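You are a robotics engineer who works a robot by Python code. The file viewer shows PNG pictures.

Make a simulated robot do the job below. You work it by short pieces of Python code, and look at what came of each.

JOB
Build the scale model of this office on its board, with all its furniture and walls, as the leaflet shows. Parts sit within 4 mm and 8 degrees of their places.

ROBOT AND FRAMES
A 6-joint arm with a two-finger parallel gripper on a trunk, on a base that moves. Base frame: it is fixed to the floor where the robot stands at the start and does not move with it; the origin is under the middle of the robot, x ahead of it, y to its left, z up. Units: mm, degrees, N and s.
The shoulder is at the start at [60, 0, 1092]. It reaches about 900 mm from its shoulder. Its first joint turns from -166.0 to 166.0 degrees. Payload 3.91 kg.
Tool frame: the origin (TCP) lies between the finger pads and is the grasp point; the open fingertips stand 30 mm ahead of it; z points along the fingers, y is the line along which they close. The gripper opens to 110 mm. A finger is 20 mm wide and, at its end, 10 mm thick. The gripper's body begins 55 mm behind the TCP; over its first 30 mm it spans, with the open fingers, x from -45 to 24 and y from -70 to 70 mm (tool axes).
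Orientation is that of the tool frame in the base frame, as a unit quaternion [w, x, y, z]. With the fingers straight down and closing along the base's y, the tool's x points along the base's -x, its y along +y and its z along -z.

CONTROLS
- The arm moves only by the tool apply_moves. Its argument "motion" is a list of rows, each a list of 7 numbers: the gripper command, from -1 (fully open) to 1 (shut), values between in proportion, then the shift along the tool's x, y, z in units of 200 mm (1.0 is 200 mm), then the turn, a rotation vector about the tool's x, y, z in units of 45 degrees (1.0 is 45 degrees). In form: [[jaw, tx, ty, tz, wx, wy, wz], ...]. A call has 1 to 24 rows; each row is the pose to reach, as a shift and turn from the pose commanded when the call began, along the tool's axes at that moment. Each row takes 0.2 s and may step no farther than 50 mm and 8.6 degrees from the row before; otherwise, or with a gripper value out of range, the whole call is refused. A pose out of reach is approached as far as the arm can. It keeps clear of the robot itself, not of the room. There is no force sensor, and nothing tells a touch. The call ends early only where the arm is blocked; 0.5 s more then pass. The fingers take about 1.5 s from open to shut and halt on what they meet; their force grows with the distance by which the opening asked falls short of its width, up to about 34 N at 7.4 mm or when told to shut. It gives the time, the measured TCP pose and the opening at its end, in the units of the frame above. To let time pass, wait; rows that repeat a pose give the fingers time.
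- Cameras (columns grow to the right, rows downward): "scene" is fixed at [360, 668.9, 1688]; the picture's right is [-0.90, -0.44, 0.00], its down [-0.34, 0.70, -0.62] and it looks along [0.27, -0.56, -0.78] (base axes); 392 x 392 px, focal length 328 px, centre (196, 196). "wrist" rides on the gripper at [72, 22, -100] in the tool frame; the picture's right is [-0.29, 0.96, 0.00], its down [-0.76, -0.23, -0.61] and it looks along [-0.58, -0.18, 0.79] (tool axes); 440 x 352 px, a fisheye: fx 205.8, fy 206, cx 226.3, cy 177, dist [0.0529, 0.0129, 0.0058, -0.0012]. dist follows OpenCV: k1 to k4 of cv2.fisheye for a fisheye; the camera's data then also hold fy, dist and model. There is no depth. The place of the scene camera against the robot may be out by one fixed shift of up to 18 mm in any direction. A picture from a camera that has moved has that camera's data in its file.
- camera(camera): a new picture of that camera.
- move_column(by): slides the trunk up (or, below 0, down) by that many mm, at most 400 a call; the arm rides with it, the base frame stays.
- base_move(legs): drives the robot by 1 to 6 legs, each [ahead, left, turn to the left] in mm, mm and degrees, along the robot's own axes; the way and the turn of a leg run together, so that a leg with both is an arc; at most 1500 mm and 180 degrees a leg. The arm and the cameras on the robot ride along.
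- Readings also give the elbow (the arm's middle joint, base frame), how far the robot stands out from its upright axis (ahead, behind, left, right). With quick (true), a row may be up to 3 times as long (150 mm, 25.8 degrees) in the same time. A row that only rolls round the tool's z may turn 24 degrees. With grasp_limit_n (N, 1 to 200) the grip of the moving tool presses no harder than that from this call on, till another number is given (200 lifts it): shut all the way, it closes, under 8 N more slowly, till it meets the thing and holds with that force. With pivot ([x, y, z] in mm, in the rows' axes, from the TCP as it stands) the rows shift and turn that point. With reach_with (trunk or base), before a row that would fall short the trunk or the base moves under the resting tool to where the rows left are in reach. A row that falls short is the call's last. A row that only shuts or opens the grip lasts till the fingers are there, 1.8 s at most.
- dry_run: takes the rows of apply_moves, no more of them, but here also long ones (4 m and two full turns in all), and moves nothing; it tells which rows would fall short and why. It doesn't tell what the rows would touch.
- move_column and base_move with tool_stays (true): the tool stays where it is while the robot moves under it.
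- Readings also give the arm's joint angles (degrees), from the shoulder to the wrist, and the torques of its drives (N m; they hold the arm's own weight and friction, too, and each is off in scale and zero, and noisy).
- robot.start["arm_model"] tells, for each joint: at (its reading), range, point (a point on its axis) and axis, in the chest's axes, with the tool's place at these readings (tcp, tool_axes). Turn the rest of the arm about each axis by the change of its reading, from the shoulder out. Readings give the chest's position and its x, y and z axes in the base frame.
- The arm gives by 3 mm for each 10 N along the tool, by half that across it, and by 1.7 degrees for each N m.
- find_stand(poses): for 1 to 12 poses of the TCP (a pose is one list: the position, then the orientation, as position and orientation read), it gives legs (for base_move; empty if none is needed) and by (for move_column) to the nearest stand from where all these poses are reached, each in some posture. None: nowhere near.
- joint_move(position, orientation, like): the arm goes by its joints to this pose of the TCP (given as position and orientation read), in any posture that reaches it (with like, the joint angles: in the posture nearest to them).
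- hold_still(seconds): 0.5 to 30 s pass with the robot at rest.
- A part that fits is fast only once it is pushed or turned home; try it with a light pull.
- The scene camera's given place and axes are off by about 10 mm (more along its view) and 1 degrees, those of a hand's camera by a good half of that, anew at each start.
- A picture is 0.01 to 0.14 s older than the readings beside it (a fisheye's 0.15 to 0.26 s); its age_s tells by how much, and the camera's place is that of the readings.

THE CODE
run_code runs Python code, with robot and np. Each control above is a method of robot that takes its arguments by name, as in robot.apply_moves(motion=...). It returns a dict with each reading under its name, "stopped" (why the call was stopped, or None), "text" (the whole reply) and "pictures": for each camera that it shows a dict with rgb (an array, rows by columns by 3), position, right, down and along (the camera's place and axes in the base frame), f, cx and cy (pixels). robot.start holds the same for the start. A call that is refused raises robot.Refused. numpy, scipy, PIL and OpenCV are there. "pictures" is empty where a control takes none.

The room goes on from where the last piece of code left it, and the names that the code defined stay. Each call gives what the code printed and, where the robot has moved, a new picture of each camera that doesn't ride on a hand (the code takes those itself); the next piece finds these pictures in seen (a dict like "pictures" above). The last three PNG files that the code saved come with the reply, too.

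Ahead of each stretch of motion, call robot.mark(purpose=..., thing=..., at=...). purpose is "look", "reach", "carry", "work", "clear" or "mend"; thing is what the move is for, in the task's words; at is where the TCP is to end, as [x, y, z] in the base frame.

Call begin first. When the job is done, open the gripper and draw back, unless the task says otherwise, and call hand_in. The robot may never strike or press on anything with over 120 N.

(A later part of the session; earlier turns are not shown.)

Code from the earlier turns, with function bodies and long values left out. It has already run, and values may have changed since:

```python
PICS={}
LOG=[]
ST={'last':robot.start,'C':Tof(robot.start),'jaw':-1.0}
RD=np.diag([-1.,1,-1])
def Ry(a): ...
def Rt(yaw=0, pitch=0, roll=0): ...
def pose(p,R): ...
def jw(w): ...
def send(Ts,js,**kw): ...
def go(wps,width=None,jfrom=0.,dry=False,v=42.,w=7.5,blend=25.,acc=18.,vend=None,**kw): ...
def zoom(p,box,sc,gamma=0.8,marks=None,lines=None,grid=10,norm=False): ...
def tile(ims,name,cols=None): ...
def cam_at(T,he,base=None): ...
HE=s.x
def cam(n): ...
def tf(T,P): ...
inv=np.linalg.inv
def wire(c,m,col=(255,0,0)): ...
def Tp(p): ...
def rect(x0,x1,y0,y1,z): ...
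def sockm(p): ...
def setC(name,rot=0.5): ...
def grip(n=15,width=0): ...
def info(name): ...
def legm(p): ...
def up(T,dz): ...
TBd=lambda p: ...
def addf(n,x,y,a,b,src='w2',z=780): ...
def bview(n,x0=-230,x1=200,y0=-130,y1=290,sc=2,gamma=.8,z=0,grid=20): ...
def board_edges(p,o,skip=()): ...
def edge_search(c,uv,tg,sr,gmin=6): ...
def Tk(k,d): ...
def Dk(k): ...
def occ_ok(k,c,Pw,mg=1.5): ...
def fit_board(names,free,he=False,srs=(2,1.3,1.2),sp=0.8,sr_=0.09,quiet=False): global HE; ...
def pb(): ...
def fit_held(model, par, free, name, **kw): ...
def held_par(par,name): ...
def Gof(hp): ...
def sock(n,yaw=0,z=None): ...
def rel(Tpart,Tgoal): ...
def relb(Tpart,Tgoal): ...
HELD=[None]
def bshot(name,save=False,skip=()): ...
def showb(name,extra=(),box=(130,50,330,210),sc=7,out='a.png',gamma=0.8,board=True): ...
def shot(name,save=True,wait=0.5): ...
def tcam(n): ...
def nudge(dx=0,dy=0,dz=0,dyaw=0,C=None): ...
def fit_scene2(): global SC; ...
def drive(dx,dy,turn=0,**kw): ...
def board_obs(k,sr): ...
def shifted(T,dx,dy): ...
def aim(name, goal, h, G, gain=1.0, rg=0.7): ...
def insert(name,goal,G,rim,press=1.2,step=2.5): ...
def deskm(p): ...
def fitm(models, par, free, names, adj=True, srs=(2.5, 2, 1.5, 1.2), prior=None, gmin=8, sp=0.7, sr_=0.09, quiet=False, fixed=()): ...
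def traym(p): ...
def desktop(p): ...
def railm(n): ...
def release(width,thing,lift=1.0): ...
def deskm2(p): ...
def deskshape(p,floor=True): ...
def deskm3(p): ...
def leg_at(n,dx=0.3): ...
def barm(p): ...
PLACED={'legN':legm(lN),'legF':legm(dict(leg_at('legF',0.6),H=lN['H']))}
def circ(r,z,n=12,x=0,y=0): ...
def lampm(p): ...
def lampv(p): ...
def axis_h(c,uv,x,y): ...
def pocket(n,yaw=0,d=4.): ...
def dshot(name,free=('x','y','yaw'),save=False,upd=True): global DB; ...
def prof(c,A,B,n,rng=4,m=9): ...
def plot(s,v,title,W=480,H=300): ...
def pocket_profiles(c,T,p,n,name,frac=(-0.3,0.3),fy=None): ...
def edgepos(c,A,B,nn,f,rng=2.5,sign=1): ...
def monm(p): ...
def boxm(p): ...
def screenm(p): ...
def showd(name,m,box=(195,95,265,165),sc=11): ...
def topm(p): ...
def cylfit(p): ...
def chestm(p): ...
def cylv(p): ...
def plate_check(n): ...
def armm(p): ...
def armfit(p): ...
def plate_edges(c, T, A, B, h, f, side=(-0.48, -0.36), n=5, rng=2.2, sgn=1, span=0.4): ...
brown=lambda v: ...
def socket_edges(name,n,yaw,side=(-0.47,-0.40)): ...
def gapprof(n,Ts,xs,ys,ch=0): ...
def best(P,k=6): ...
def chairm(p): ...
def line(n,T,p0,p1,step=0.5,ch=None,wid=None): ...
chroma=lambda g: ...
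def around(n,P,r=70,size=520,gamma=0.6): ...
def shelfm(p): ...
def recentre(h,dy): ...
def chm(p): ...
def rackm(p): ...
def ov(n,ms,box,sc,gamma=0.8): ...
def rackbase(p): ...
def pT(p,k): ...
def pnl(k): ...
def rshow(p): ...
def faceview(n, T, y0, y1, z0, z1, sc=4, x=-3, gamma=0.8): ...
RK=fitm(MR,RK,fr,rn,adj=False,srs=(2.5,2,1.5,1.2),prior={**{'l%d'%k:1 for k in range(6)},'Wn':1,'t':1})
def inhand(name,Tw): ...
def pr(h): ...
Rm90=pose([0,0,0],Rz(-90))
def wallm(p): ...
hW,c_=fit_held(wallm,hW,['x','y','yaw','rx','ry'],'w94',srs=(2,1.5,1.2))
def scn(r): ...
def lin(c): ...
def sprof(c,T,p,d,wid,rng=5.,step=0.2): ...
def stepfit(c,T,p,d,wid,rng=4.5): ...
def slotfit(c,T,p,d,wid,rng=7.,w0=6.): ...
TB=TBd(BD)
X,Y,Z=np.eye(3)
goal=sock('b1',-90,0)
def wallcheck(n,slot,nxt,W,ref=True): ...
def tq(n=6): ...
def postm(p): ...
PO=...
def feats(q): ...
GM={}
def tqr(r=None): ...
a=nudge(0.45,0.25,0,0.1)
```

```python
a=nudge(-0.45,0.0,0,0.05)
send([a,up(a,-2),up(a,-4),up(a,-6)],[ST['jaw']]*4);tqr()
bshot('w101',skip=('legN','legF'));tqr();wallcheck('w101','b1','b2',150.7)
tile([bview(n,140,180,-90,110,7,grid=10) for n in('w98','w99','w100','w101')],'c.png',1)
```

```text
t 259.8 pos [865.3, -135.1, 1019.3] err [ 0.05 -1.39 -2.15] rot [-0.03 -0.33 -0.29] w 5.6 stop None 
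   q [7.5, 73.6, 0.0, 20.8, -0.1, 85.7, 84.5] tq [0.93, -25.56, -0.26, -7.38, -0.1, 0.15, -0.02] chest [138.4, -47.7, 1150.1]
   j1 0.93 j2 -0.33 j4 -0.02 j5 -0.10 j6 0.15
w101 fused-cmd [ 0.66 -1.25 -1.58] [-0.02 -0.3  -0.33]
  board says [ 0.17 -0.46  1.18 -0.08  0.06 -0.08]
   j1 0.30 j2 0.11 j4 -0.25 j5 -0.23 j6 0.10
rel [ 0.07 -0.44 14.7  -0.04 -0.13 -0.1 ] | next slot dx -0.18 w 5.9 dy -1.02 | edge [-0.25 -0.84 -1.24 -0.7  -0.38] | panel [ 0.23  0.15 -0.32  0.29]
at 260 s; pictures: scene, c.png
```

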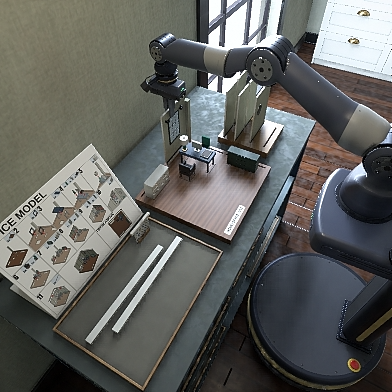

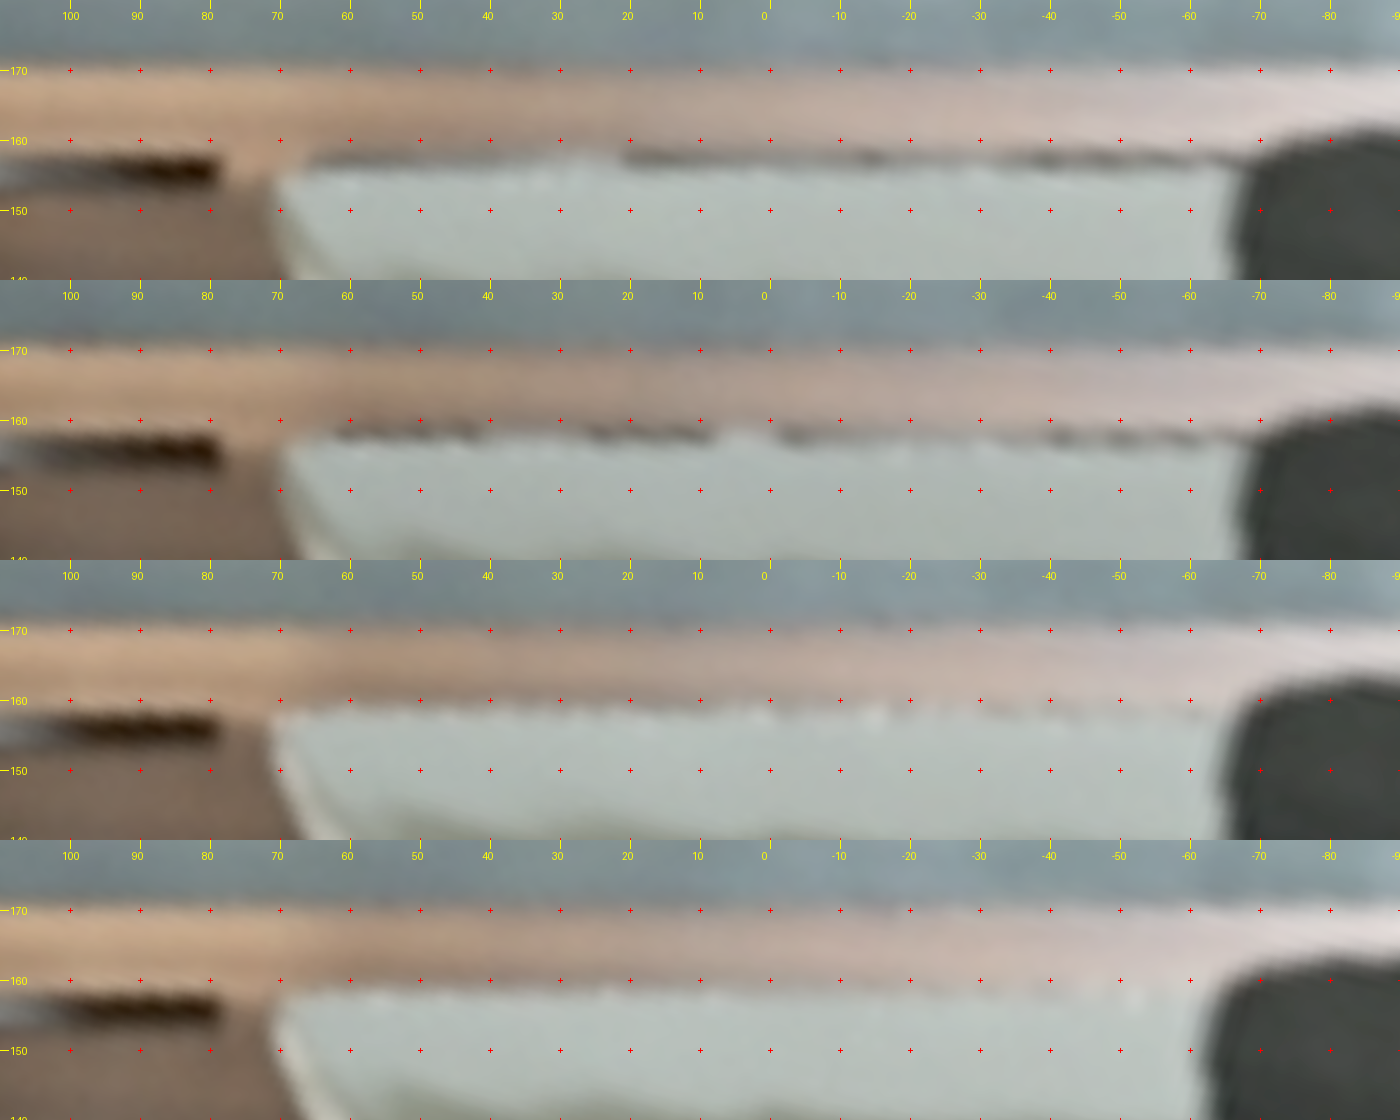

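```python
a=ST['C']
send([up(a,z) for z in(-4,-8,-12,-15,-17.5)],[ST['jaw']]*5);tqr()
bshot('w102',skip=('legN','legF'));tqr();wallcheck('w102','b1','b2',150.7)
hW3,c_=fit_held(wallm,hW,['x','y','z'],'w102',srs=(2,1.5,1.2))
tile([ov(scn(robot.camera(camera='scene')['pictures']['scene']),[(goal,wallm(hW)[1]),postm(PO)],(150,85,220,165),10),zoom(cam('w102'),(160,20,260,140),6.6)],'d.png')
```

```text
t 261.5 pos [864.9, -134.0, 1007.0] err [-0.35 -0.29  3.05] rot [ 0.13 -0.17 -0.29] w 5.6 stop None 
   q [7.6, 74.8, 0.0, 20.7, 0.0, 84.7, 84.4] tq [1.59, -19.83, -0.23, -4.94, -0.49, -0.12, -0.04] chest [137.9, -47.5, 1150.3]
   j1 1.59 j2 5.50 j4 2.38 j5 -0.49 j6 -0.12
w102 fused-cmd [ 0.2  -1.45  2.88] [ 0.1  -0.13 -0.29]
  board says [ 0.99 -0.71  0.96 -0.1   0.01 -0.07]
   j1 1.31 j2 4.86 j4 2.32 j5 -0.57 j6 -0.03
rel [ 0.   -0.51  1.4   0.06 -0.01 -0.05] | next slot dx -0.17 w 6.0 dy -0.99 | edge [-0.22 -0.74 -1.19 -0.52 -0.24] | panel [-0.2  -0.01 -0.42  0.46]
x=19.44(0.22) y=1.35(0.28) z=-216.96(1.61) n [142] res 0.19695805984673845
at 262 s; pictures: scene, d.png
```

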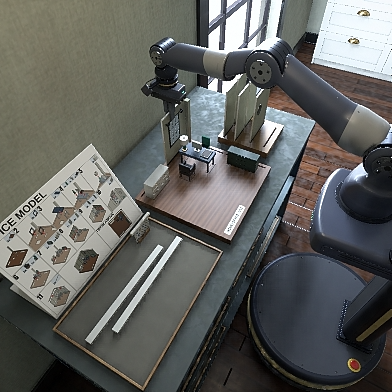

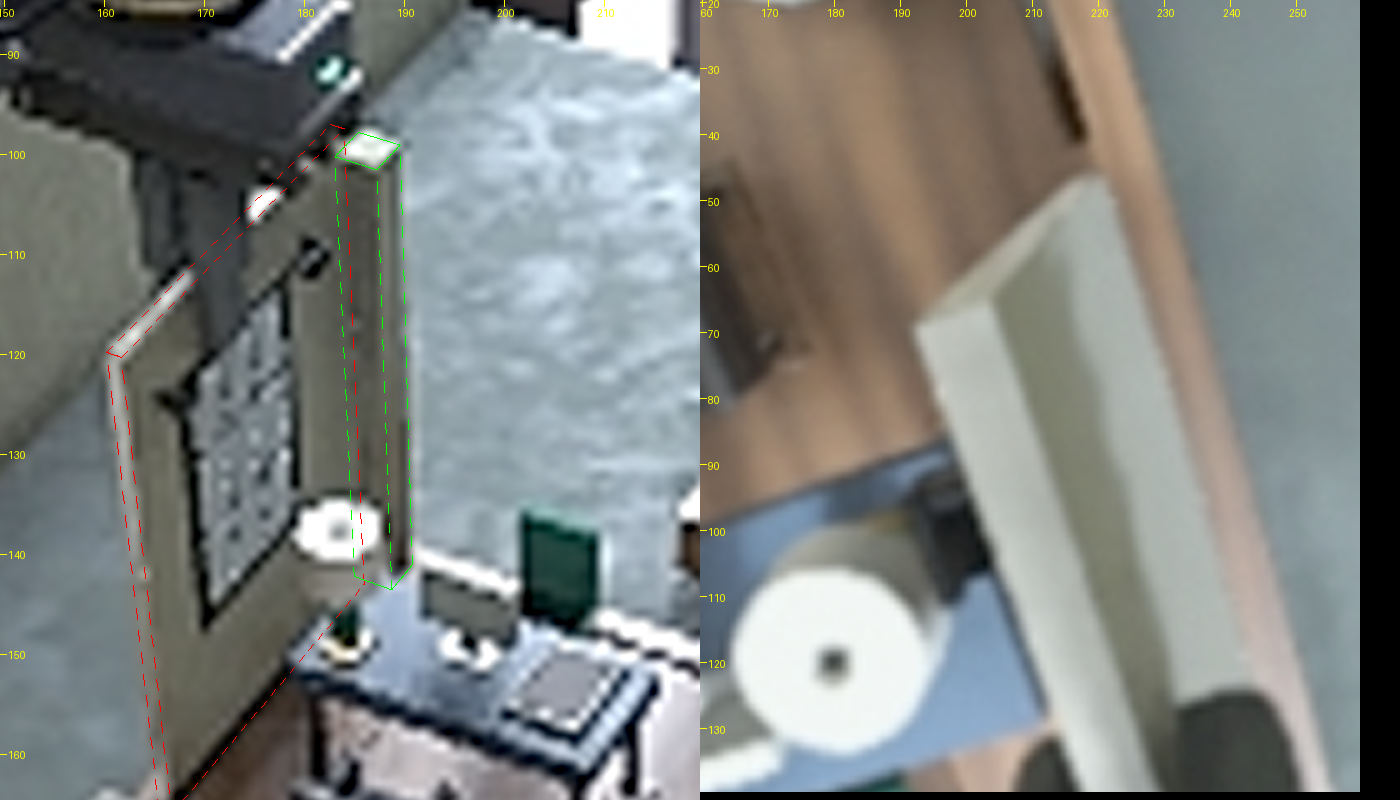

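```python
robot.mark(purpose='work',thing='window wall panel',at=list(ST['C'][:3,3].round()))
a=ST['C'];send([up(a,-2),up(a,-3.5)],[ST['jaw']]*2);tqr()
send([up(a,1),up(a,5),up(a,7.5)],[ST['jaw']]*3);tqr()
bshot('w103',skip=('legN','legF'));tqr();wallcheck('w103','b1','b2',150.7)
```

```text
t 262.6 pos [865.0, -134.0, 1007.0] err [-0.25 -0.29  6.55] rot [ 0.13 -0.17 -0.29] w 5.6 stop None 
   q [7.6, 75.0, 0.0, 20.3, 0.0, 84.9, 84.4] tq [1.27, -15.56, -0.35, -3.22, -0.58, -0.12, 0.01] chest [136.9, -47.1, 1149.5]
   j1 1.27 j2 9.79 j4 4.11 j5 -0.58 j6 -0.12
t 263.7 pos [864.5, -134.7, 1010.9] err [-0.75 -0.99 -0.55] rot [-0.02  0.16 -0.12] w 5.6 stop None 
   q [7.6, 74.6, 0.0, 20.4, 0.0, 85.4, 84.4] tq [0.27, -25.23, -0.47, -7.37, -0.36, 0.16, 0.04] chest [139.3, -48.0, 1150.6]
   j1 0.27 j2 0.09 j4 -0.03 j5 -0.36 j6 0.16
w103 fused-cmd [ 0.49 -1.48 -1.08] [-0.03  0.15 -0.22]
  board says [ 1.3  -0.16  0.72 -0.09 -0.03 -0.13]
   j1 0.59 j2 -0.03 j4 0.02 j5 -0.31 j6 0.06
rel [-0.31 -0.45  4.75 -0.07  0.22 -0.04] | next slot dx -0.01 w 5.7 dy -0.80 | edge [-0.06 -0.83 -1.22 -0.54 -0.25] | panel [ 0.41  0.23 -0.31  0.35]
at 264 s; pictures: scene
```

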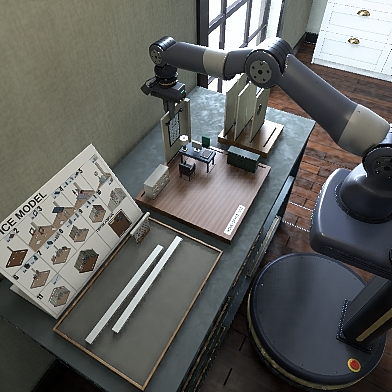

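```python
Q=np.array([r['joint angles'] for _,r in LOG]);TQ=np.array([r['joint torques'] for _,r in LOG]);tt=np.array([r['time_s'] for _,r in LOG]);F=feats(Q)
for i in range(len(LOG)):
    if tt[i]<139: print(tt[i],LOG[i][1]['position'],'cmd z %.1f'%LOG[i][0][2,3],LOG[i][1]['width'],'j2 %.2f j4 %.2f'%(TQ[i,1]-F[i]@GM[1],TQ[i,3]-F[i]@GM[3]))
```

```text
4.4 [700.3, -57.8, 928.1] cmd z 930.0 110.4 j2 0.04 j4 0.38
7.1 [872.8, 243.1, 989.8] cmd z 990.0 110.4 j2 -0.50 j4 -0.56
8.6 [834.5, 282.0, 884.5] cmd z 884.1 110.4 j2 -0.84 j4 -0.40
10.9 [853.5, 471.0, 926.5] cmd z 925.4 110.4 j2 -0.94 j4 -0.43
12.8 [646.9, 450.1, 925.4] cmd z 925.0 110.4 j2 -0.20 j4 0.03
16.0 [570.9, 439.8, 889.9] cmd z 890.0 79.8 j2 0.21 j4 -0.31
17.8 [570.1, 436.4, 828.1] cmd z 830.0 64.1 j2 0.06 j4 -0.28
19.0 [569.9, 436.4, 828.6] cmd z 830.0 51.5 j2 1.40 j4 -0.03
23.7 [709.4, -146.5, 883.4] cmd z 885.0 51.5 j2 -0.31 j4 0.26
24.5 [711.0, -142.7, 851.6] cmd z 848.4 51.6 j2 4.34 j4 2.12
25.7 [709.4, -141.5, 851.1] cmd z 852.6 51.5 j2 -0.31 j4 0.11
27.3 [709.4, -142.9, 845.2] cmd z 844.6 51.5 j2 1.74 j4 0.26
28.4 [709.5, -143.0, 845.1] cmd z 840.1 51.5 j2 6.26 j4 1.56
29.8 [707.9, -143.9, 847.8] cmd z 849.1 51.5 j2 -0.40 j4 -0.99
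31.4 [710.5, -143.7, 843.9] cmd z 835.6 51.1 j2 10.56 j4 2.80
32.7 [709.7, -144.5, 847.7] cmd z 847.1 51.1 j2 -0.76 j4 -0.92
33.7 [709.0, -144.4, 845.5] cmd z 843.9 51.1 j2 0.40 j4 0.12
34.5 [709.9, -145.2, 844.8] cmd z 843.9 68.2 j2 -0.15 j4 0.22
38.1 [755.9, 199.7, 884.1] cmd z 885.0 68.2 j2 0.42 j4 -0.03
39.8 [750.4, 201.6, 829.1] cmd z 828.5 64.1 j2 0.51 j4 -0.19
40.7 [751.2, 199.9, 829.7] cmd z 828.5 51.6 j2 0.46 j4 -0.23
43.0 [802.5, -50.4, 869.9] cmd z 868.7 51.6 j2 0.27 j4 -0.32
46.5 [820.8, -144.3, 856.8] cmd z 856.7 51.6 j2 -0.43 j4 0.11
48.2 [820.6, -146.5, 847.0] cmd z 846.5 51.6 j2 0.74 j4 0.51
49.5 [820.2, -146.8, 845.6] cmd z 846.9 75.4 j2 -0.27 j4 0.20
54.1 [579.1, 334.3, 849.9] cmd z 850.0 75.4 j2 -0.50 j4 0.31
55.6 [573.9, 334.1, 810.2] cmd z 806.0 70.2 j2 3.64 j4 1.14
57.5 [590.7, 383.2, 818.0] cmd z 820.0 74.1 j2 -0.32 j4 0.42
59.0 [591.2, 383.2, 797.3] cmd z 797.2 74.1 j2 -0.00 j4 -0.04
60.0 [590.9, 382.8, 797.7] cmd z 797.2 59.6 j2 0.17 j4 -0.33
64.3 [763.1, -72.6, 897.0] cmd z 900.4 59.4 j2 -0.27 j4 0.01
66.5 [769.6, -146.7, 885.3] cmd z 884.0 59.4 j2 -0.49 j4 0.02
67.9 [768.9, -143.6, 878.7] cmd z 878.7 59.4 j2 -0.22 j4 -0.35
69.9 [766.7, -144.4, 872.3] cmd z 871.2 59.4 j2 0.48 j4 -0.37
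71.0 [766.9, -144.3, 871.8] cmd z 868.2 59.4 j2 3.27 j4 1.77
72.4 [768.4, -143.0, 870.7] cmd z 871.3 73.6 j2 -0.35 j4 0.20
76.3 [648.0, 443.6, 858.7] cmd z 858.0 34.6 j2 -0.19 j4 0.26
79.0 [656.4, 442.3, 808.9] cmd z 809.5 25.8 j2 0.51 j4 -0.13
80.0 [656.1, 443.6, 808.5] cmd z 809.5 25.8 j2 0.20 j4 -0.30
81.6 [656.2, 443.7, 808.6] cmd z 809.5 13.8 j2 0.54 j4 -0.19
86.7 [815.5, -132.1, 912.1] cmd z 912.5 13.8 j2 0.70 j4 -0.20
88.4 [816.8, -130.5, 898.2] cmd z 899.1 13.8 j2 0.43 j4 -0.17
90.0 [815.7, -130.7, 894.8] cmd z 891.2 13.8 j2 6.06 j4 2.82
91.7 [817.0, -131.1, 894.4] cmd z 891.2 13.8 j2 6.27 j4 1.94
92.8 [817.7, -131.7, 894.6] cmd z 896.4 13.8 j2 0.23 j4 0.41
94.4 [816.5, -131.7, 892.3] cmd z 892.2 13.8 j2 0.53 j4 -0.16
95.5 [815.9, -131.5, 890.0] cmd z 889.6 13.8 j2 3.66 j4 1.39
96.8 [816.5, -131.6, 889.4] cmd z 891.1 27.6 j2 -0.20 j4 0.07
101.2 [686.5, 267.2, 869.6] cmd z 870.0 21.6 j2 0.36 j4 -0.17
103.6 [632.5, 253.0, 821.2] cmd z 821.0 21.6 j2 0.31 j4 0.28
105.5 [632.2, 252.6, 821.3] cmd z 821.0 5.3 j2 -0.19 j4 -0.01
110.7 [767.7, -147.6, 920.6] cmd z 921.9 5.3 j2 -0.41 j4 0.17
112.3 [764.8, -148.5, 909.2] cmd z 910.9 5.3 j2 0.69 j4 -0.16
114.1 [768.2, -148.0, 903.7] cmd z 902.7 5.3 j2 2.24 j4 1.15
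115.5 [767.9, -147.5, 903.7] cmd z 903.7 18.3 j2 -0.04 j4 -0.05
119.8 [576.0, 222.0, 814.3] cmd z 816.0 52.2 j2 0.45 j4 0.10
121.2 [573.9, 221.3, 800.4] cmd z 800.6 52.2 j2 -0.43 j4 -0.15
122.5 [573.6, 221.1, 800.1] cmd z 800.6 41.4 j2 -0.15 j4 0.21
126.7 [729.5, -143.7, 900.1] cmd z 900.0 41.4 j2 -0.14 j4 0.05
128.2 [725.4, -141.9, 890.3] cmd z 888.8 41.4 j2 -0.31 j4 0.21
129.4 [727.5, -143.6, 888.0] cmd z 886.2 41.4 j2 0.41 j4 -0.16
131.3 [727.3, -142.2, 884.2] cmd z 879.1 41.3 j2 5.37 j4 2.63
132.5 [727.1, -142.5, 883.7] cmd z 883.7 52.3 j2 1.45 j4 0.75
137.0 [756.9, 293.3, 825.6] cmd z 826.0 41.4 j2 -0.30 j4 0.13
138.9 [757.8, 290.9, 806.3] cmd z 805.5 41.4 j2 0.21 j4 0.15
at 264 s; pictures: none, as the robot has not moved
```

```python
a=ST['C'].copy();z0=a[2,3];print(z0)
def atz(z): T=a.copy();T[2,3]=z;return T
send([atz(z) for z in(1016,1020,1016,1011,1007,1003.5,1001.5)],[ST['jaw']]*7);tqr()
for z in(1007.5,1009,1010.2):
    send([atz(z)],[ST['jaw']]);tqr()
```

```text
1011.4485832622631
t 265.7 pos [866.7, -135.3, 1007.2] err [ 1.45 -1.59  5.7 ] rot [-0.02  0.16 -0.12] w 5.6 stop None 
   q [7.5, 75.5, 0.0, 19.4, -0.1, 85.6, 84.5] tq [0.4, -17.13, -0.43, -4.17, -0.13, -0.21, -0.05] chest [137.6, -47.4, 1151.8]
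   j1 0.40 j2 8.28 j4 3.16 j5 -0.13 j6 -0.21
t 266.2 pos [867.1, -135.4, 1007.2] err [ 1.85 -1.69 -0.3 ] rot [ 0.06  0.24 -0.12] w 5.6 stop None 
   q [7.5, 75.5, 0.0, 19.3, -0.1, 85.8, 84.5] tq [0.34, -23.21, -0.33, -6.87, -0.17, 0.0, -0.05] chest [137.5, -47.3, 1150.5]
   j1 0.34 j2 2.21 j4 0.47 j5 -0.17 j6 0.00
t 266.7 pos [866.2, -134.9, 1007.3] err [ 0.95 -1.19 -1.7 ] rot [-0.11  0.08 -0.12] w 5.6 stop None 
   q [7.4, 74.8, 0.0, 20.5, -0.2, 85.0, 84.6] tq [0.82, -25.21, -0.41, -7.0, -0.09, 0.08, -0.08] chest [137.7, -47.3, 1150.5]
   j1 0.82 j2 0.12 j4 0.33 j5 -0.09 j6 0.08
t 267.2 pos [866.2, -135.4, 1009.5] err [ 0.95 -1.69 -0.7 ] rot [-0.11  0.08 -0.12] w 5.6 stop None 
   q [7.5, 74.6, 0.0, 20.7, -0.1, 85.0, 84.4] tq [0.82, -25.51, -0.39, -7.15, -0.13, 0.12, -0.06] chest [137.8, -47.3, 1150.6]
   j1 0.82 j2 -0.20 j4 0.18 j5 -0.13 j6 0.12
at 267 s; pictures: scene
```

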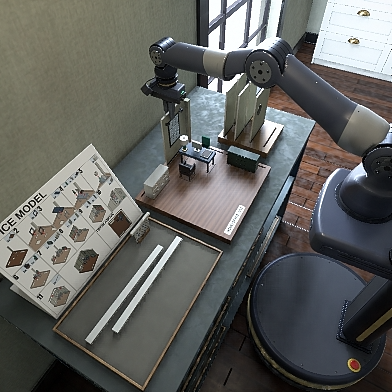

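```python
send([atz(z) for z in(1006,1002,998,996)],[ST['jaw']]*4);tqr()
bshot('w104',skip=('legN','legF'));tqr();wallcheck('w104','b1','b2',150.7)
for n in('w102','w104'):
    c_=cam_at(pose([0,0,0],RD),HE,PICS[n]);Th=Tp(hW)
    print('   top end %.2f'%stepfit(c_,Th,(-75.6,0,215),X,1.5*Y,1.2),'top sides %.2f %.2f'%(stepfit(c_,Th,(-68,-3.05,215),Y,4*X,1.3),stepfit(c_,Th,(-68,3.05,215),Y,4*X,1.3)))
```

```text
t 268.3 pos [865.4, -135.3, 1006.8] err [ 0.15 -1.59 10.8 ] rot [-0.03 -0.33 -0.29] w 5.6 stop None 
   q [7.5, 75.0, 0.0, 20.5, 0.0, 84.7, 84.4] tq [0.25, -11.42, -0.35, -1.0, -0.1, -0.26, -0.04] chest [137.0, -46.9, 1149.8]
   j1 0.25 j2 13.93 j4 6.32 j5 -0.10 j6 -0.26
w104 fused-cmd [ 0.61 -1.53 10.38] [-0.05 -0.32 -0.28]
  board says [ 0.79 -0.25  1.09 -0.06  0.04 -0.07]
   j1 -0.03 j2 13.88 j4 6.26 j5 -0.15 j6 -0.16
rel [ 0.81 -0.48  1.11 -0.04 -0.17 -0.04] | next slot dx -0.06 w 6.1 dy -0.80 | edge [ 0.07 -0.65 -0.9  -0.57 -0.11] | panel [-0.86 -0.87 -1.36 -0.89]
   top end 0.37 top sides 0.30 -0.06
   top end 0.41 top sides 0.29 -0.05
at 269 s; pictures: scene
```

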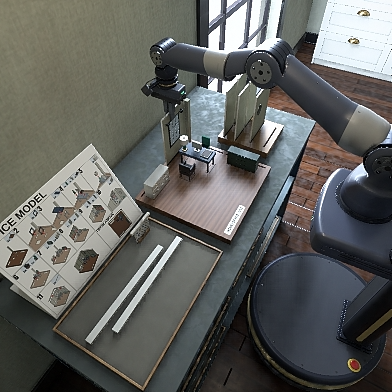

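```python
send([atz(z) for z in(1003,1008,1010.6)],[ST['jaw']]*3);tqr()
```

```text
t 269.8 pos [866.7, -135.3, 1009.8] err [ 1.45 -1.59 -0.8 ] rot [-0.03 -0.   -0.29] w 5.6 stop None 
   q [7.5, 74.6, 0.0, 20.6, -0.1, 85.1, 84.5] tq [0.72, -25.02, -0.37, -7.5, -0.11, 0.24, -0.05] chest [137.7, -47.5, 1150.2]
   j1 0.72 j2 0.29 j4 -0.17 j5 -0.11 j6 0.24
at 270 s; pictures: scene
```

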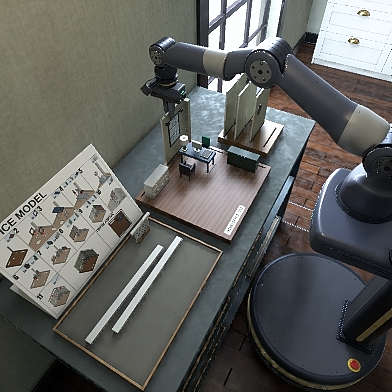

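```python
send([atz(1008),atz(1006.5)],[ST['jaw']]*2);tqr()
PLACED['b1']=(goal.copy(),wallm(hW)[1]);PLACED['post']=postm(PO);HELD[0]=None
release(26,'window wall panel')
RK.update(y4=47.5)
def wall_grasp(k,off=0,dz=-25,yaw=-90): return pose(tf(pT(RK,k),(0,off,RK['H']+dz))[0],Rt(RK['yaw']+yaw))
Tg=wall_grasp(4);robot.mark(purpose='reach',thing='narrow wall panel',at=list(Tg[:3,3].round()))
C=ST['C']
go([up(C,52),up(Tg,84),up(Tg,72)],width=30,jfrom=0.3,v=45,blend=14)
shot('w105');info('w105')
left=[1,2,3,4,5]
def rfit(n,free=[],held=None):
    global RK
    RK=fitm([rackbase]+[pnl(k) for k in left if k!=held],RK,free,[n],srs=(3,2.5,2,1.5,1.2),prior={k:(0.3 if k[0]=='l' else 1.5) for k in free})
rfit('w105',['y4','l4','y5','l5'])
ov('w105',[rackbase(RK)]+[pnl(k)(RK) for k in left],(60,0,330,220),5).save('c.png')
```

```text
t 270.4 pos [866.5, -135.6, 1007.7] err [ 1.25 -1.89  1.2 ] rot [-0.03 -0.   -0.29] w 5.6 stop None 
   q [7.6, 74.9, 0.0, 20.5, 0.0, 85.0, 84.4] tq [0.94, -24.28, -0.3, -6.83, -0.52, 0.08, -0.04] chest [137.5, -47.4, 1150.4]
   j1 0.94 j2 1.06 j4 0.50 j5 -0.52 j6 0.08
t 271.2 pos [866.3, -135.1, 1007.6] err [ 1.05 -1.39  0.1 ] rot [ 0.06  0.08 -0.29] w 26.4 stop None 
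   q [7.6, 74.8, 0.0, 20.4, -0.1, 85.1, 84.4] tq [0.16, -24.69, -0.33, -7.58, -0.09, 0.02, 0.0] chest [137.6, -47.5, 1150.3]
t 273.9 pos [735.2, -379.2, 1048.8] err [-0.39 -1.04 -2.05] rot [-0.09 -0.24 -0.18] w 30.4 stop None 
   q [31.8, 61.7, 0.0, 39.4, 0.1, 78.6, 61.1] tq [0.08, -23.21, -0.31, -7.14, -0.07, -0.02, 0.0] chest [138.5, -49.2, 1151.3]
w105 fused-cmd [-0.87 -1.7  -1.78] [-0.11 -0.24 -0.06]
y4=49.51(0.19) l4=-0.27(0.05) y5=-51.25(0.47) l5=-0.15(0.06) res 0.3
   w105 592 [ 0.86  0.21  1.63  0.03 -0.03 -0.14]
at 274 s; pictures: scene, w105.png, c.png
```

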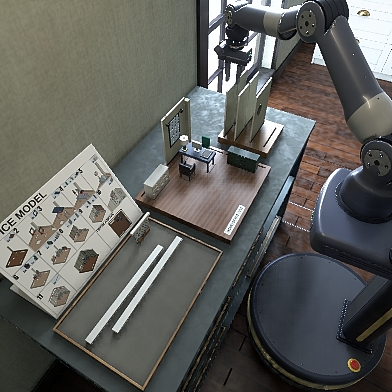

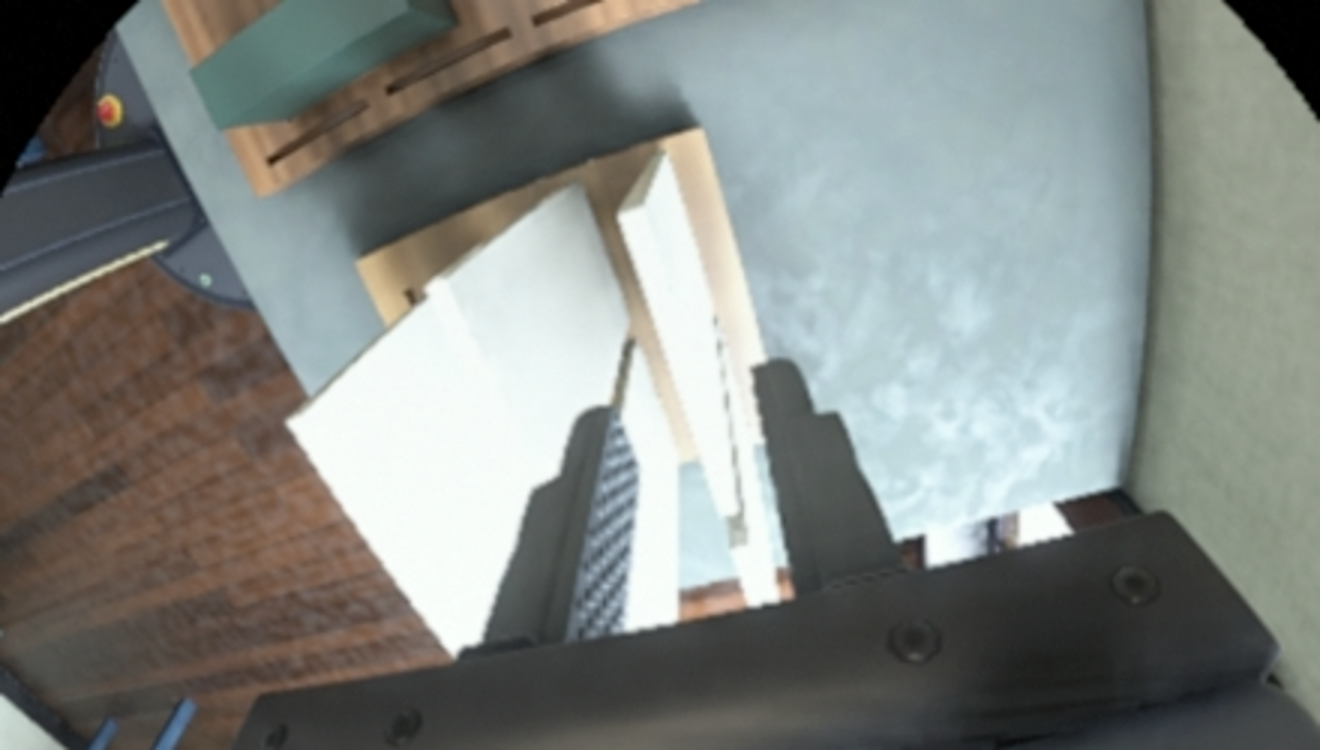

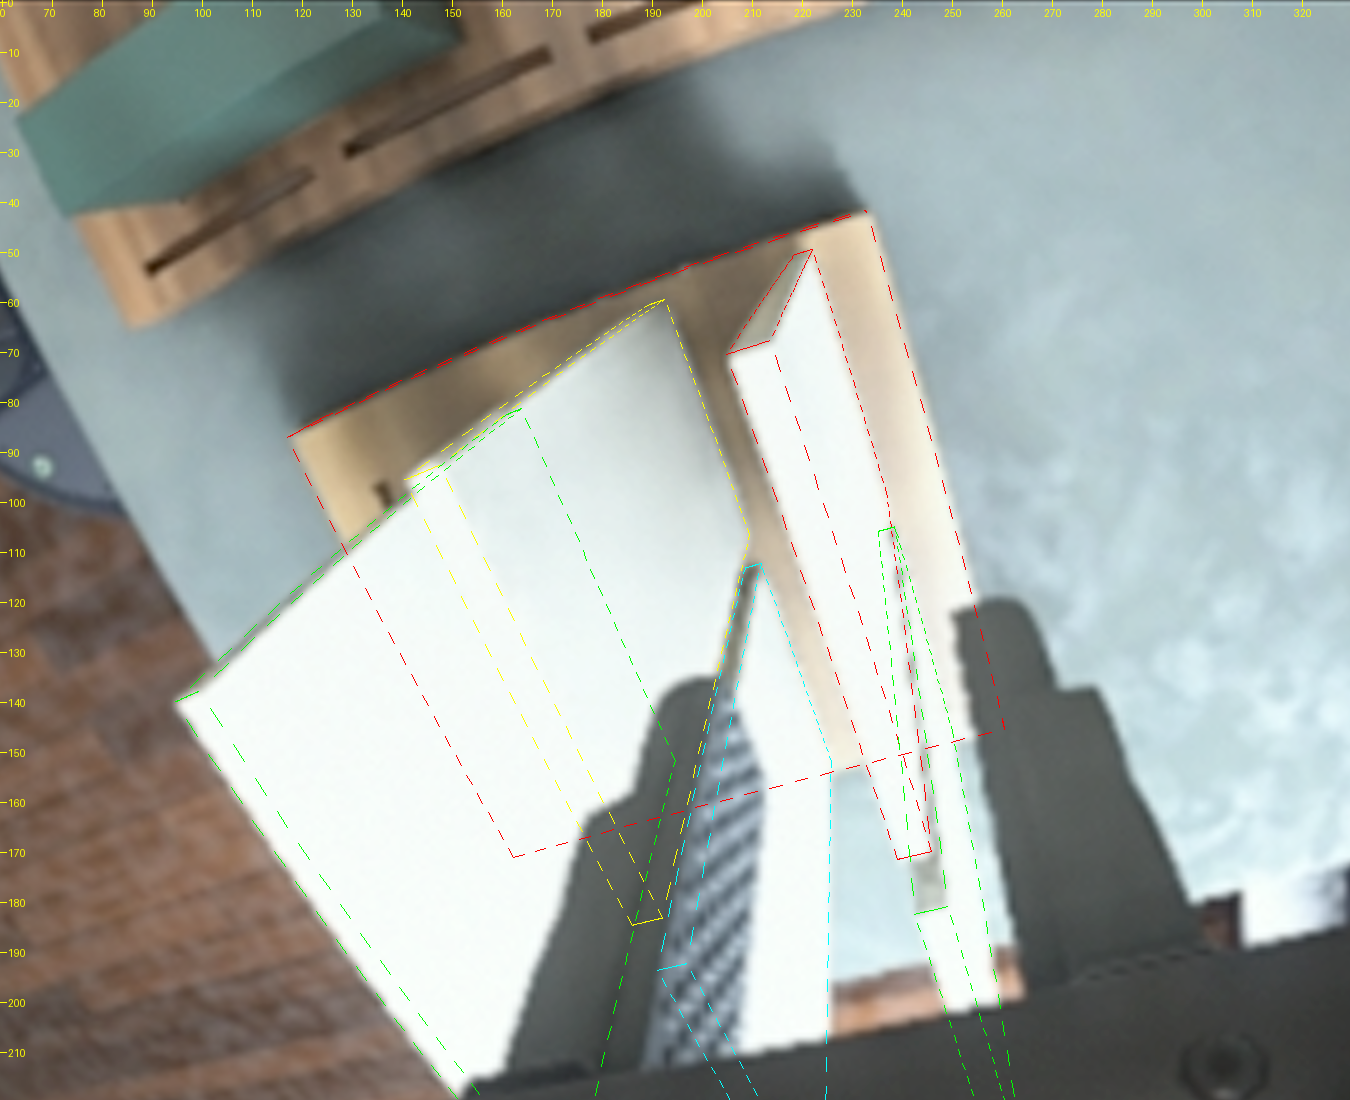

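```python
c=cam('w105');T4=pT(RK,4)
print(stepfit(c,T4,(0,44,RK['H']),Y,1.2*X,2),stepfit(c,T4,(0,-44,RK['H']),Y,1.2*X,2.5),RK['Wn'])
Tg=wall_grasp(4)
T=aim('w105',Tg,0,np.eye(4),0.8);m_=T.copy();m_[2,3]+=55
go([m_,T],width=22,v=28,blend=10)
shot('w106',False);info('w106');rfit('w106',['l4'])
pr(inhand('w106',pT(RK,4)@Rm90))
ov('w106',[rackbase(RK)]+[pnl(k)(RK) for k in left],(150,20,300,220),5).save('c.png')
```

```text
-0.36317251908359216 -0.8103799976458769 87.94439916250172
t 275.6 pos [733.3, -376.4, 978.7] err [-2.41 -1.03 -0.3 ] rot [ 0.12 -0.03 -0.16] w 22.3 stop None 
   q [31.6, 66.4, 0.0, 42.8, 0.1, 70.8, 61.3] tq [0.2, -23.65, -0.34, -6.84, -0.09, -0.1, -0.06] chest [138.6, -49.3, 1151.3]
w106 fused-cmd [-2.74 -0.39  0.61] [ 0.01 -0.21 -0.2 ]
l4=-0.36(0.04) res 0.44
   w106 531 [ 1.35 -1.05 -0.02 -0.01 -0.04 -0.12]
{'x': -0.54, 'y': 2.1, 'z': -190.6, 'yaw': 0.18, 'rx': 0.31, 'ry': -0.05}
at 276 s; pictures: scene, c.png
```

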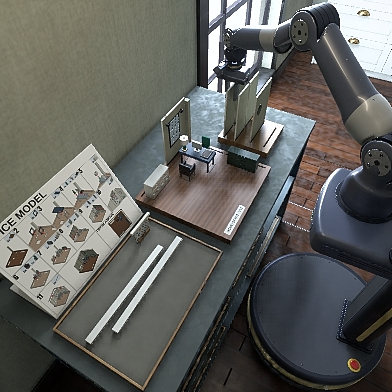

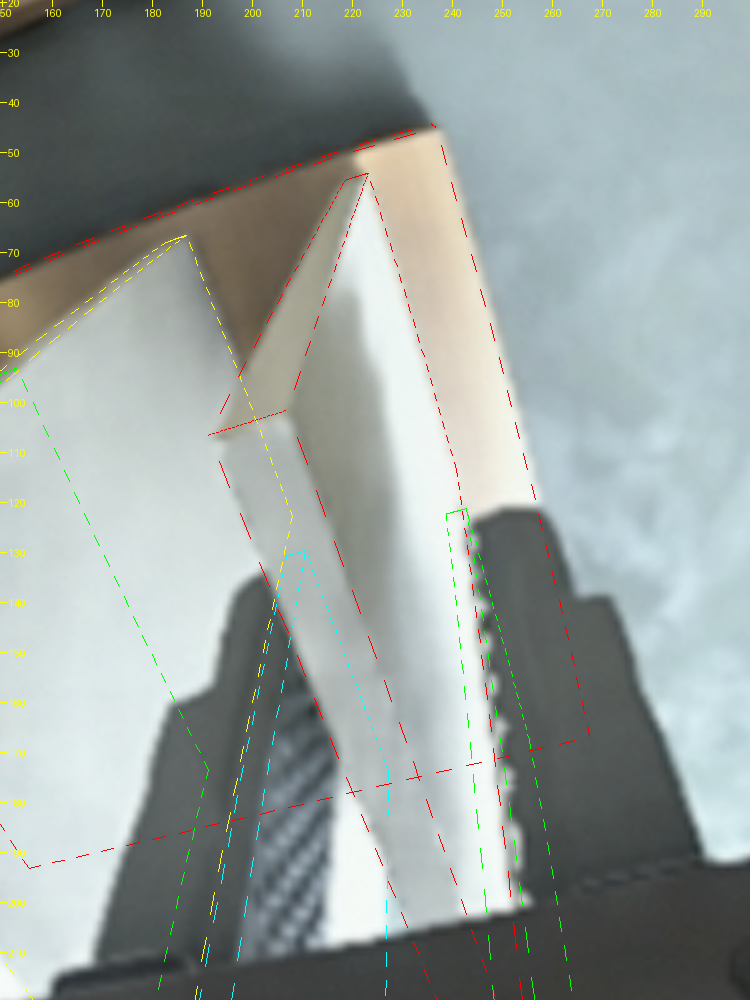

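```python
C=ST['C'];T=pose(C[:3,3]+1.1*C[:3,1],C[:3,:3])
send([T,T],[jw(14),jw(0)],grasp_limit_n=34)
shot('w107',False);info('w107');rfit('w107',held=4)
hN=inhand('w107',pT(RK,4)@Rm90);pr(hN);hN.update(W=88.4,t=5.8,H=214.9)
def wallfit(h,n):
    # edges in linear light -> x, y, rx, ry of a held panel (yaw is set by the pads)
    h=dict(h);c=cam_at(pose([0,0,0],RD),HE,PICS[n]);W,t,H=h['W'],h['t'],h['H'];T=Tp(h);o=tf(inv(T),c['position'])[0];k=lambda z:(o[2]-z)/o[2]
    out=dict(top_end=stepfit(c,T,(-W/2,0,H),X,1.5*Y,1.3),top_f=stepfit(c,T,(-W/2+6,-t/2,H),Y,4*X,1.4),top_b=stepfit(c,T,(-W/2+6,t/2,H),Y,4*X,1.4))
    out['bot']=[round(stepfit(c,T,(x,t/2,0),Y,8*X,4),2) for x in np.linspace(-W/2+12,min(W/2-12,30),4)]
    out['vb']=[round(stepfit(c,T,(-W/2,t/2,z),X,8*Z,5*k(z)),2) for z in(25,60,100,150,190)]
    out['vf']=[round(stepfit(c,T,(-W/2,-t/2,z),X,8*Z,5*k(z)),2) for z in(25,60,100,150,190)]
    out['bend']=stepfit(c,T,(-W/2,0,0),X,1.0*Y,3.5)
    print({a:(np.round(b,2).tolist()) for a,b in out.items()});return c
hN,c_=fit_held(wallm,hN,['x','y','rx','ry'],'w107',srs=(2,1.5,1.2));hN['yaw']=0.0
wallfit(hN,'w107')
G=Gof(hN);HELD[0]=(G,wallm(hN)[1]);goal=sock('b2',-90,0);Td=goal@inv(G);print(Td.round(2))
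ov(c_,[wallm(hN)],(170,30,270,150),8).save('c.png')
```

```text
t 276.7 pos [736.2, -376.4, 978.3] err [-0.61 -0.98 -0.7 ] rot [ 0.12 -0.03 -0.16] w 5.3 stop None 
   q [31.5, 66.8, 0.0, 42.1, 0.1, 71.2, 61.4] tq [0.08, -23.37, -0.3, -6.84, 0.0, -0.04, -0.02] chest [138.5, -49.2, 1151.3]
w107 fused-cmd [-0.63 -1.05 -0.6 ] [ 0.12  0.03 -0.19]
 res 0.34
   w107 398 [-0.5  -0.52 -0.29  0.   -0.07 -0.13]
{'x': -0.29, 'y': 1.43, 'z': -189.12, 'yaw': 0.18, 'rx': 0.52, 'ry': -0.16}
x=-0.69(0.45) y=0.11(0.20) rx=-0.01(0.06) ry=0.12(0.15) n [148] res 0.12305220668499477
{'top_end': 0.22, 'top_f': -0.15, 'top_b': -0.21, 'bot': [-0.0, -0.1, -0.08, -0.17], 'vb': [0.41, 0.51, 0.31, 0.09, 0.42], 'vf': [0.2, -0.17, 0.1, -0.01, -0.25], 'bend': 2.24}
[[  0.03   1.     0.   869.69]
 [  1.    -0.03  -0.   -34.14]
 [ -0.     0.    -1.   977.32]
 [  0.     0.     0.     1.  ]]
at 277 s; pictures: scene, c.png
```

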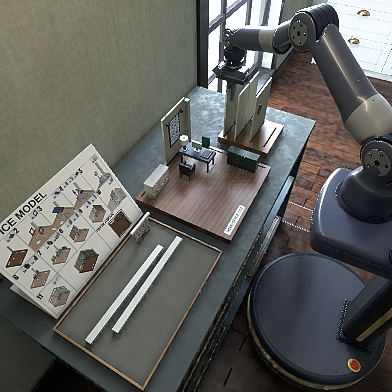

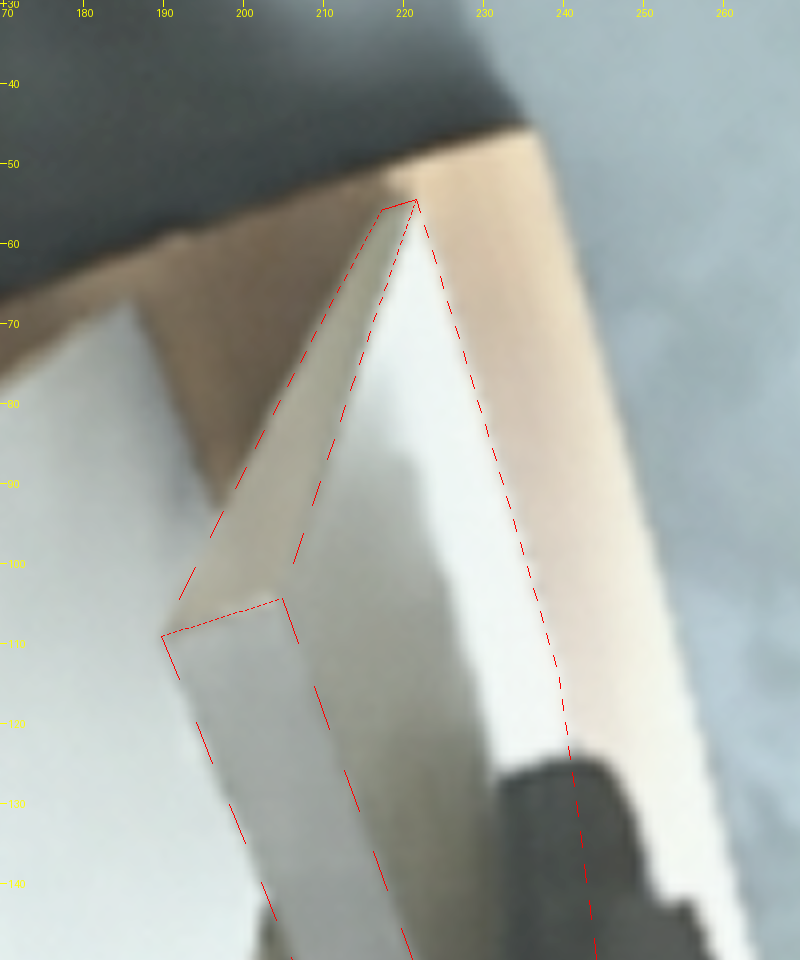

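```python
robot.mark(purpose='carry',thing='narrow wall panel',at=list(Td[:3,3].round()))
R_=Td[:3,:3];pd=Td[:3,3];C=ST['C']
W=[up(C,45),pose([737,-372,1070],R_),pose([739,-300,1124],R_),pose([745,-110,1124],R_),pose([790,pd[1]+7,1108],R_),pose([869,pd[1]+7,1094],Ry(-2)@R_),pose(pd+[0,6,75],R_),pose(pd+[0,4,36],R_)]
go(W,blend=14,v=38,acc=12)
bshot('w108',True,skip=('legN','legF'));tqr();wallcheck('w108','b2','b3',88.4);wallfit(hN,'w108')
tile([bview('w108',135,180,20,270,6,grid=10)],'d.png',1)
```

```text
t 282.1 pos [868.0, -33.3, 1012.0] err [-1.69 -3.16 -1.32] rot [0.12 0.17 0.02] w 5.2 stop None 
   q [-1.2, 73.3, 0.0, 22.9, 0.0, 83.9, 93.2] tq [0.33, -25.49, -0.4, -7.28, 0.01, -0.06, -0.06] chest [139.3, -47.4, 1151.7]
w108 fused-cmd [-1.32 -2.9  -2.23] [0.09 0.1  0.05]
  board says [ 0.96  1.46  1.71 -0.11 -0.04 -0.16]
   j1 0.30 j2 0.17 j4 -0.16 j5 -0.04 j6 -0.04
rel [-0.66  2.45 35.48 -0.03  0.06 -0.11] | next slot dx 1.05 w 3.9 dy 1.52 | edge [-0.23 -0.29 -0.04 -0.01  0.07] | panel [0.83 0.73 0.73 0.71]
{'top_end': -0.19, 'top_f': 0.01, 'top_b': -0.17, 'bot': [0.77, 0.62, 0.66, 0.76], 'vb': [-0.55, -0.65, 0.6, -0.21, -0.15], 'vf': [0.54, 0.32, 0.12, 0.11, -0.04], 'bend': 0.69}
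at 283 s; pictures: scene, w108.png, d.png
```

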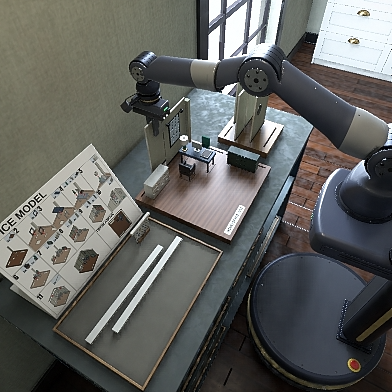

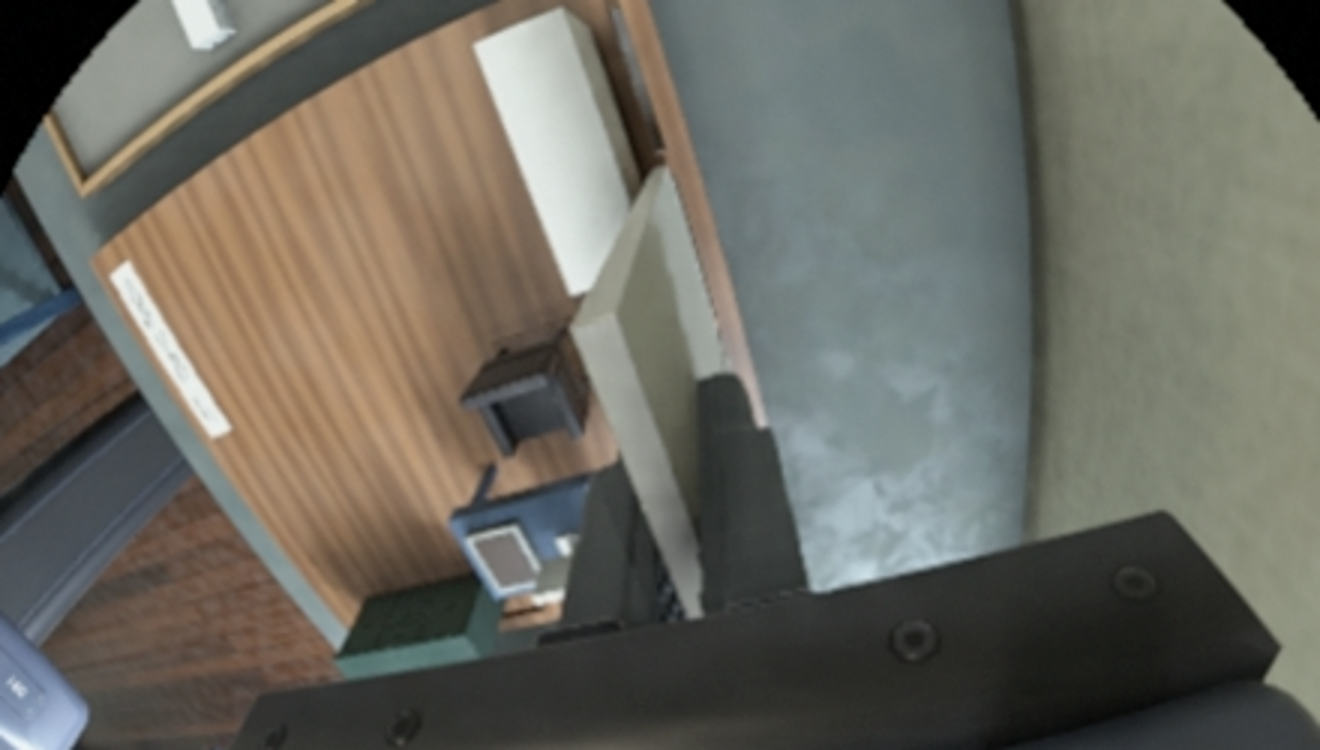

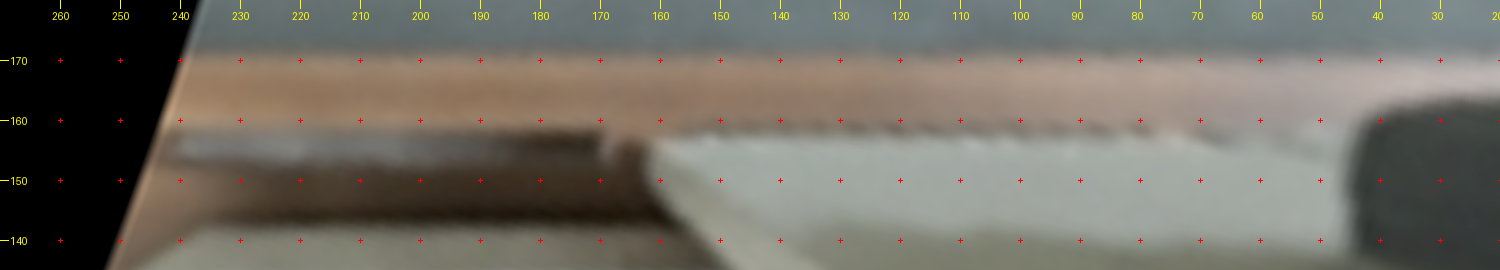

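```python
hN.update(y=0.8,rx=0.2,x=-0.55);G=Gof(hN);HELD[0]=(G,wallm(hN)[1])
c=cam('w108')
for x in(154.5,156,157.5):
    s,g=sprof(c,TB,(x,168.6,0),Y,0.4*X,7,0.7);print(x,(g[:,0]*100).round().astype(int))
print(s)
print([round(stepfit(c,TB,(x,263.6,0),Y,10*X),2) for x in(100,70,40,0,-50,-100,-150)])
for n in('w39','w47','w58','w29','w10'):
    print(n,round(stepfit(cam(n),TB,(155.6,168.6,0),Y,1.2*X),2),[round(stepfit(cam(n),TB,(x,263.6,0),Y,10*X),2) for x in(100,40,-50)])
zoom(c,(200,35,245,75),20,0.6).save('c.png');wallcheck('w108','b2',None,88.4)
```

```text
154.5 [11  7  5  3  3  3  3  4  6  7  9  8  5  3  2  2  1  2  2  2  2]
156 [15 12 10  8  7  7  8  9 11 12 12  9  5  2  2  1  1  1  1  1  1]
157.5 [20 19 17 17 16 16 16 17 17 17 14 11  7  5  4  4  4  4  4  4  4]
[-7.  -6.3 -5.6 -4.9 -4.2 -3.5 -2.8 -2.1 -1.4 -0.7  0.   0.7  1.4  2.1  2.8  3.5  4.2  4.9  5.6  6.3  7. ]
[np.float64(-0.73), np.float64(-0.87), np.float64(-0.82), np.float64(-0.86), np.float64(-0.87), np.float64(-0.86), np.float64(-0.91)]
w39 -0.05 [np.float64(-0.06), np.float64(0.0), np.float64(0.0)]
w47 0.02 [np.float64(-0.32), np.float64(-0.04), np.float64(0.0)]
w58 -0.14 [np.float64(-0.15), np.float64(0.14), np.float64(0.0)]
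w29 2.29 [np.float64(-0.13), np.float64(-0.03), np.float64(0.0)]
w10 -0.78 [np.float64(0.64), np.float64(-3.15), np.float64(0.0)]
rel [ 0.03  2.31 35.48 -0.03 -0.15 -0.11] | edge [-0.23 -0.29 -0.04 -0.01  0.07] | panel [ 0.11  0.    0.   -0.03]
at 283 s; pictures: c.png
```

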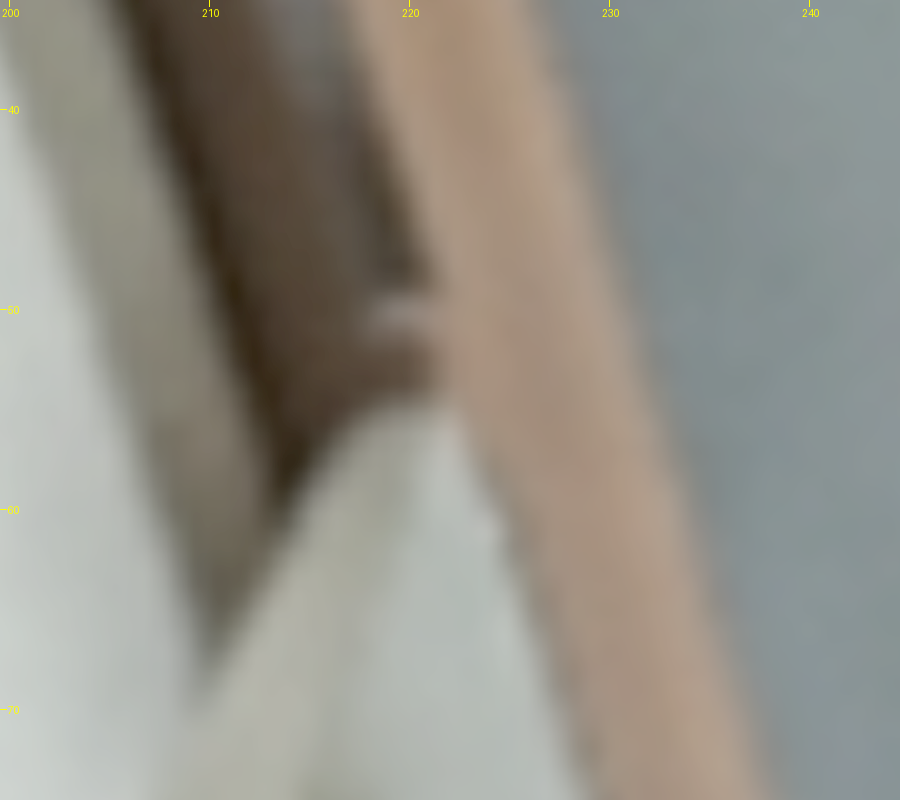

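```python
T=aim('w108',shifted(goal,0.1,-0.4),26,G,0.8)
m_=T.copy();m_[2,3]=(T[2,3]+ST['C'][2,3])/2
go([m_,T],v=10,blend=3)
bshot('w109',skip=('legN','legF'));tqr();wallcheck('w109','b2',None,88.4)
print([round(stepfit(cam('w109'),TB,(x,263.6,0),Y,10*X),2) for x in(100,40,-50)])
tile([bview('w109',135,180,20,270,6,grid=10)],'d.png',1)
```

```text
t 283.3 pos [868.7, -32.6, 1002.8] err [-1.25 -0.23 -1.04] rot [ 0.1   0.07 -0.06] w 5.2 stop None 
   q [-1.1, 74.1, 0.0, 22.9, 0.0, 83.1, 93.1] tq [-0.14, -25.24, -0.23, -7.24, -0.06, -0.12, 0.03] chest [139.3, -47.4, 1151.7]
w109 fused-cmd [-0.94 -1.15 -1.63] [ 0.03 -0.02 -0.06]
  board says [ 1.59  0.72  1.72 -0.1  -0.03 -0.09]
   j1 0.25 j2 0.02 j4 -0.12 j5 -0.08 j6 -0.04
rel [ 1.36  1.05 26.61 -0.05 -0.15 -0.08] | edge [-0.23 -0.15 -0.11  0.16  0.11] | panel [0.64 0.57 0.71 0.74]
[np.float64(-0.94), np.float64(-0.6), np.float64(-0.7)]
at 284 s; pictures: scene, d.png
```

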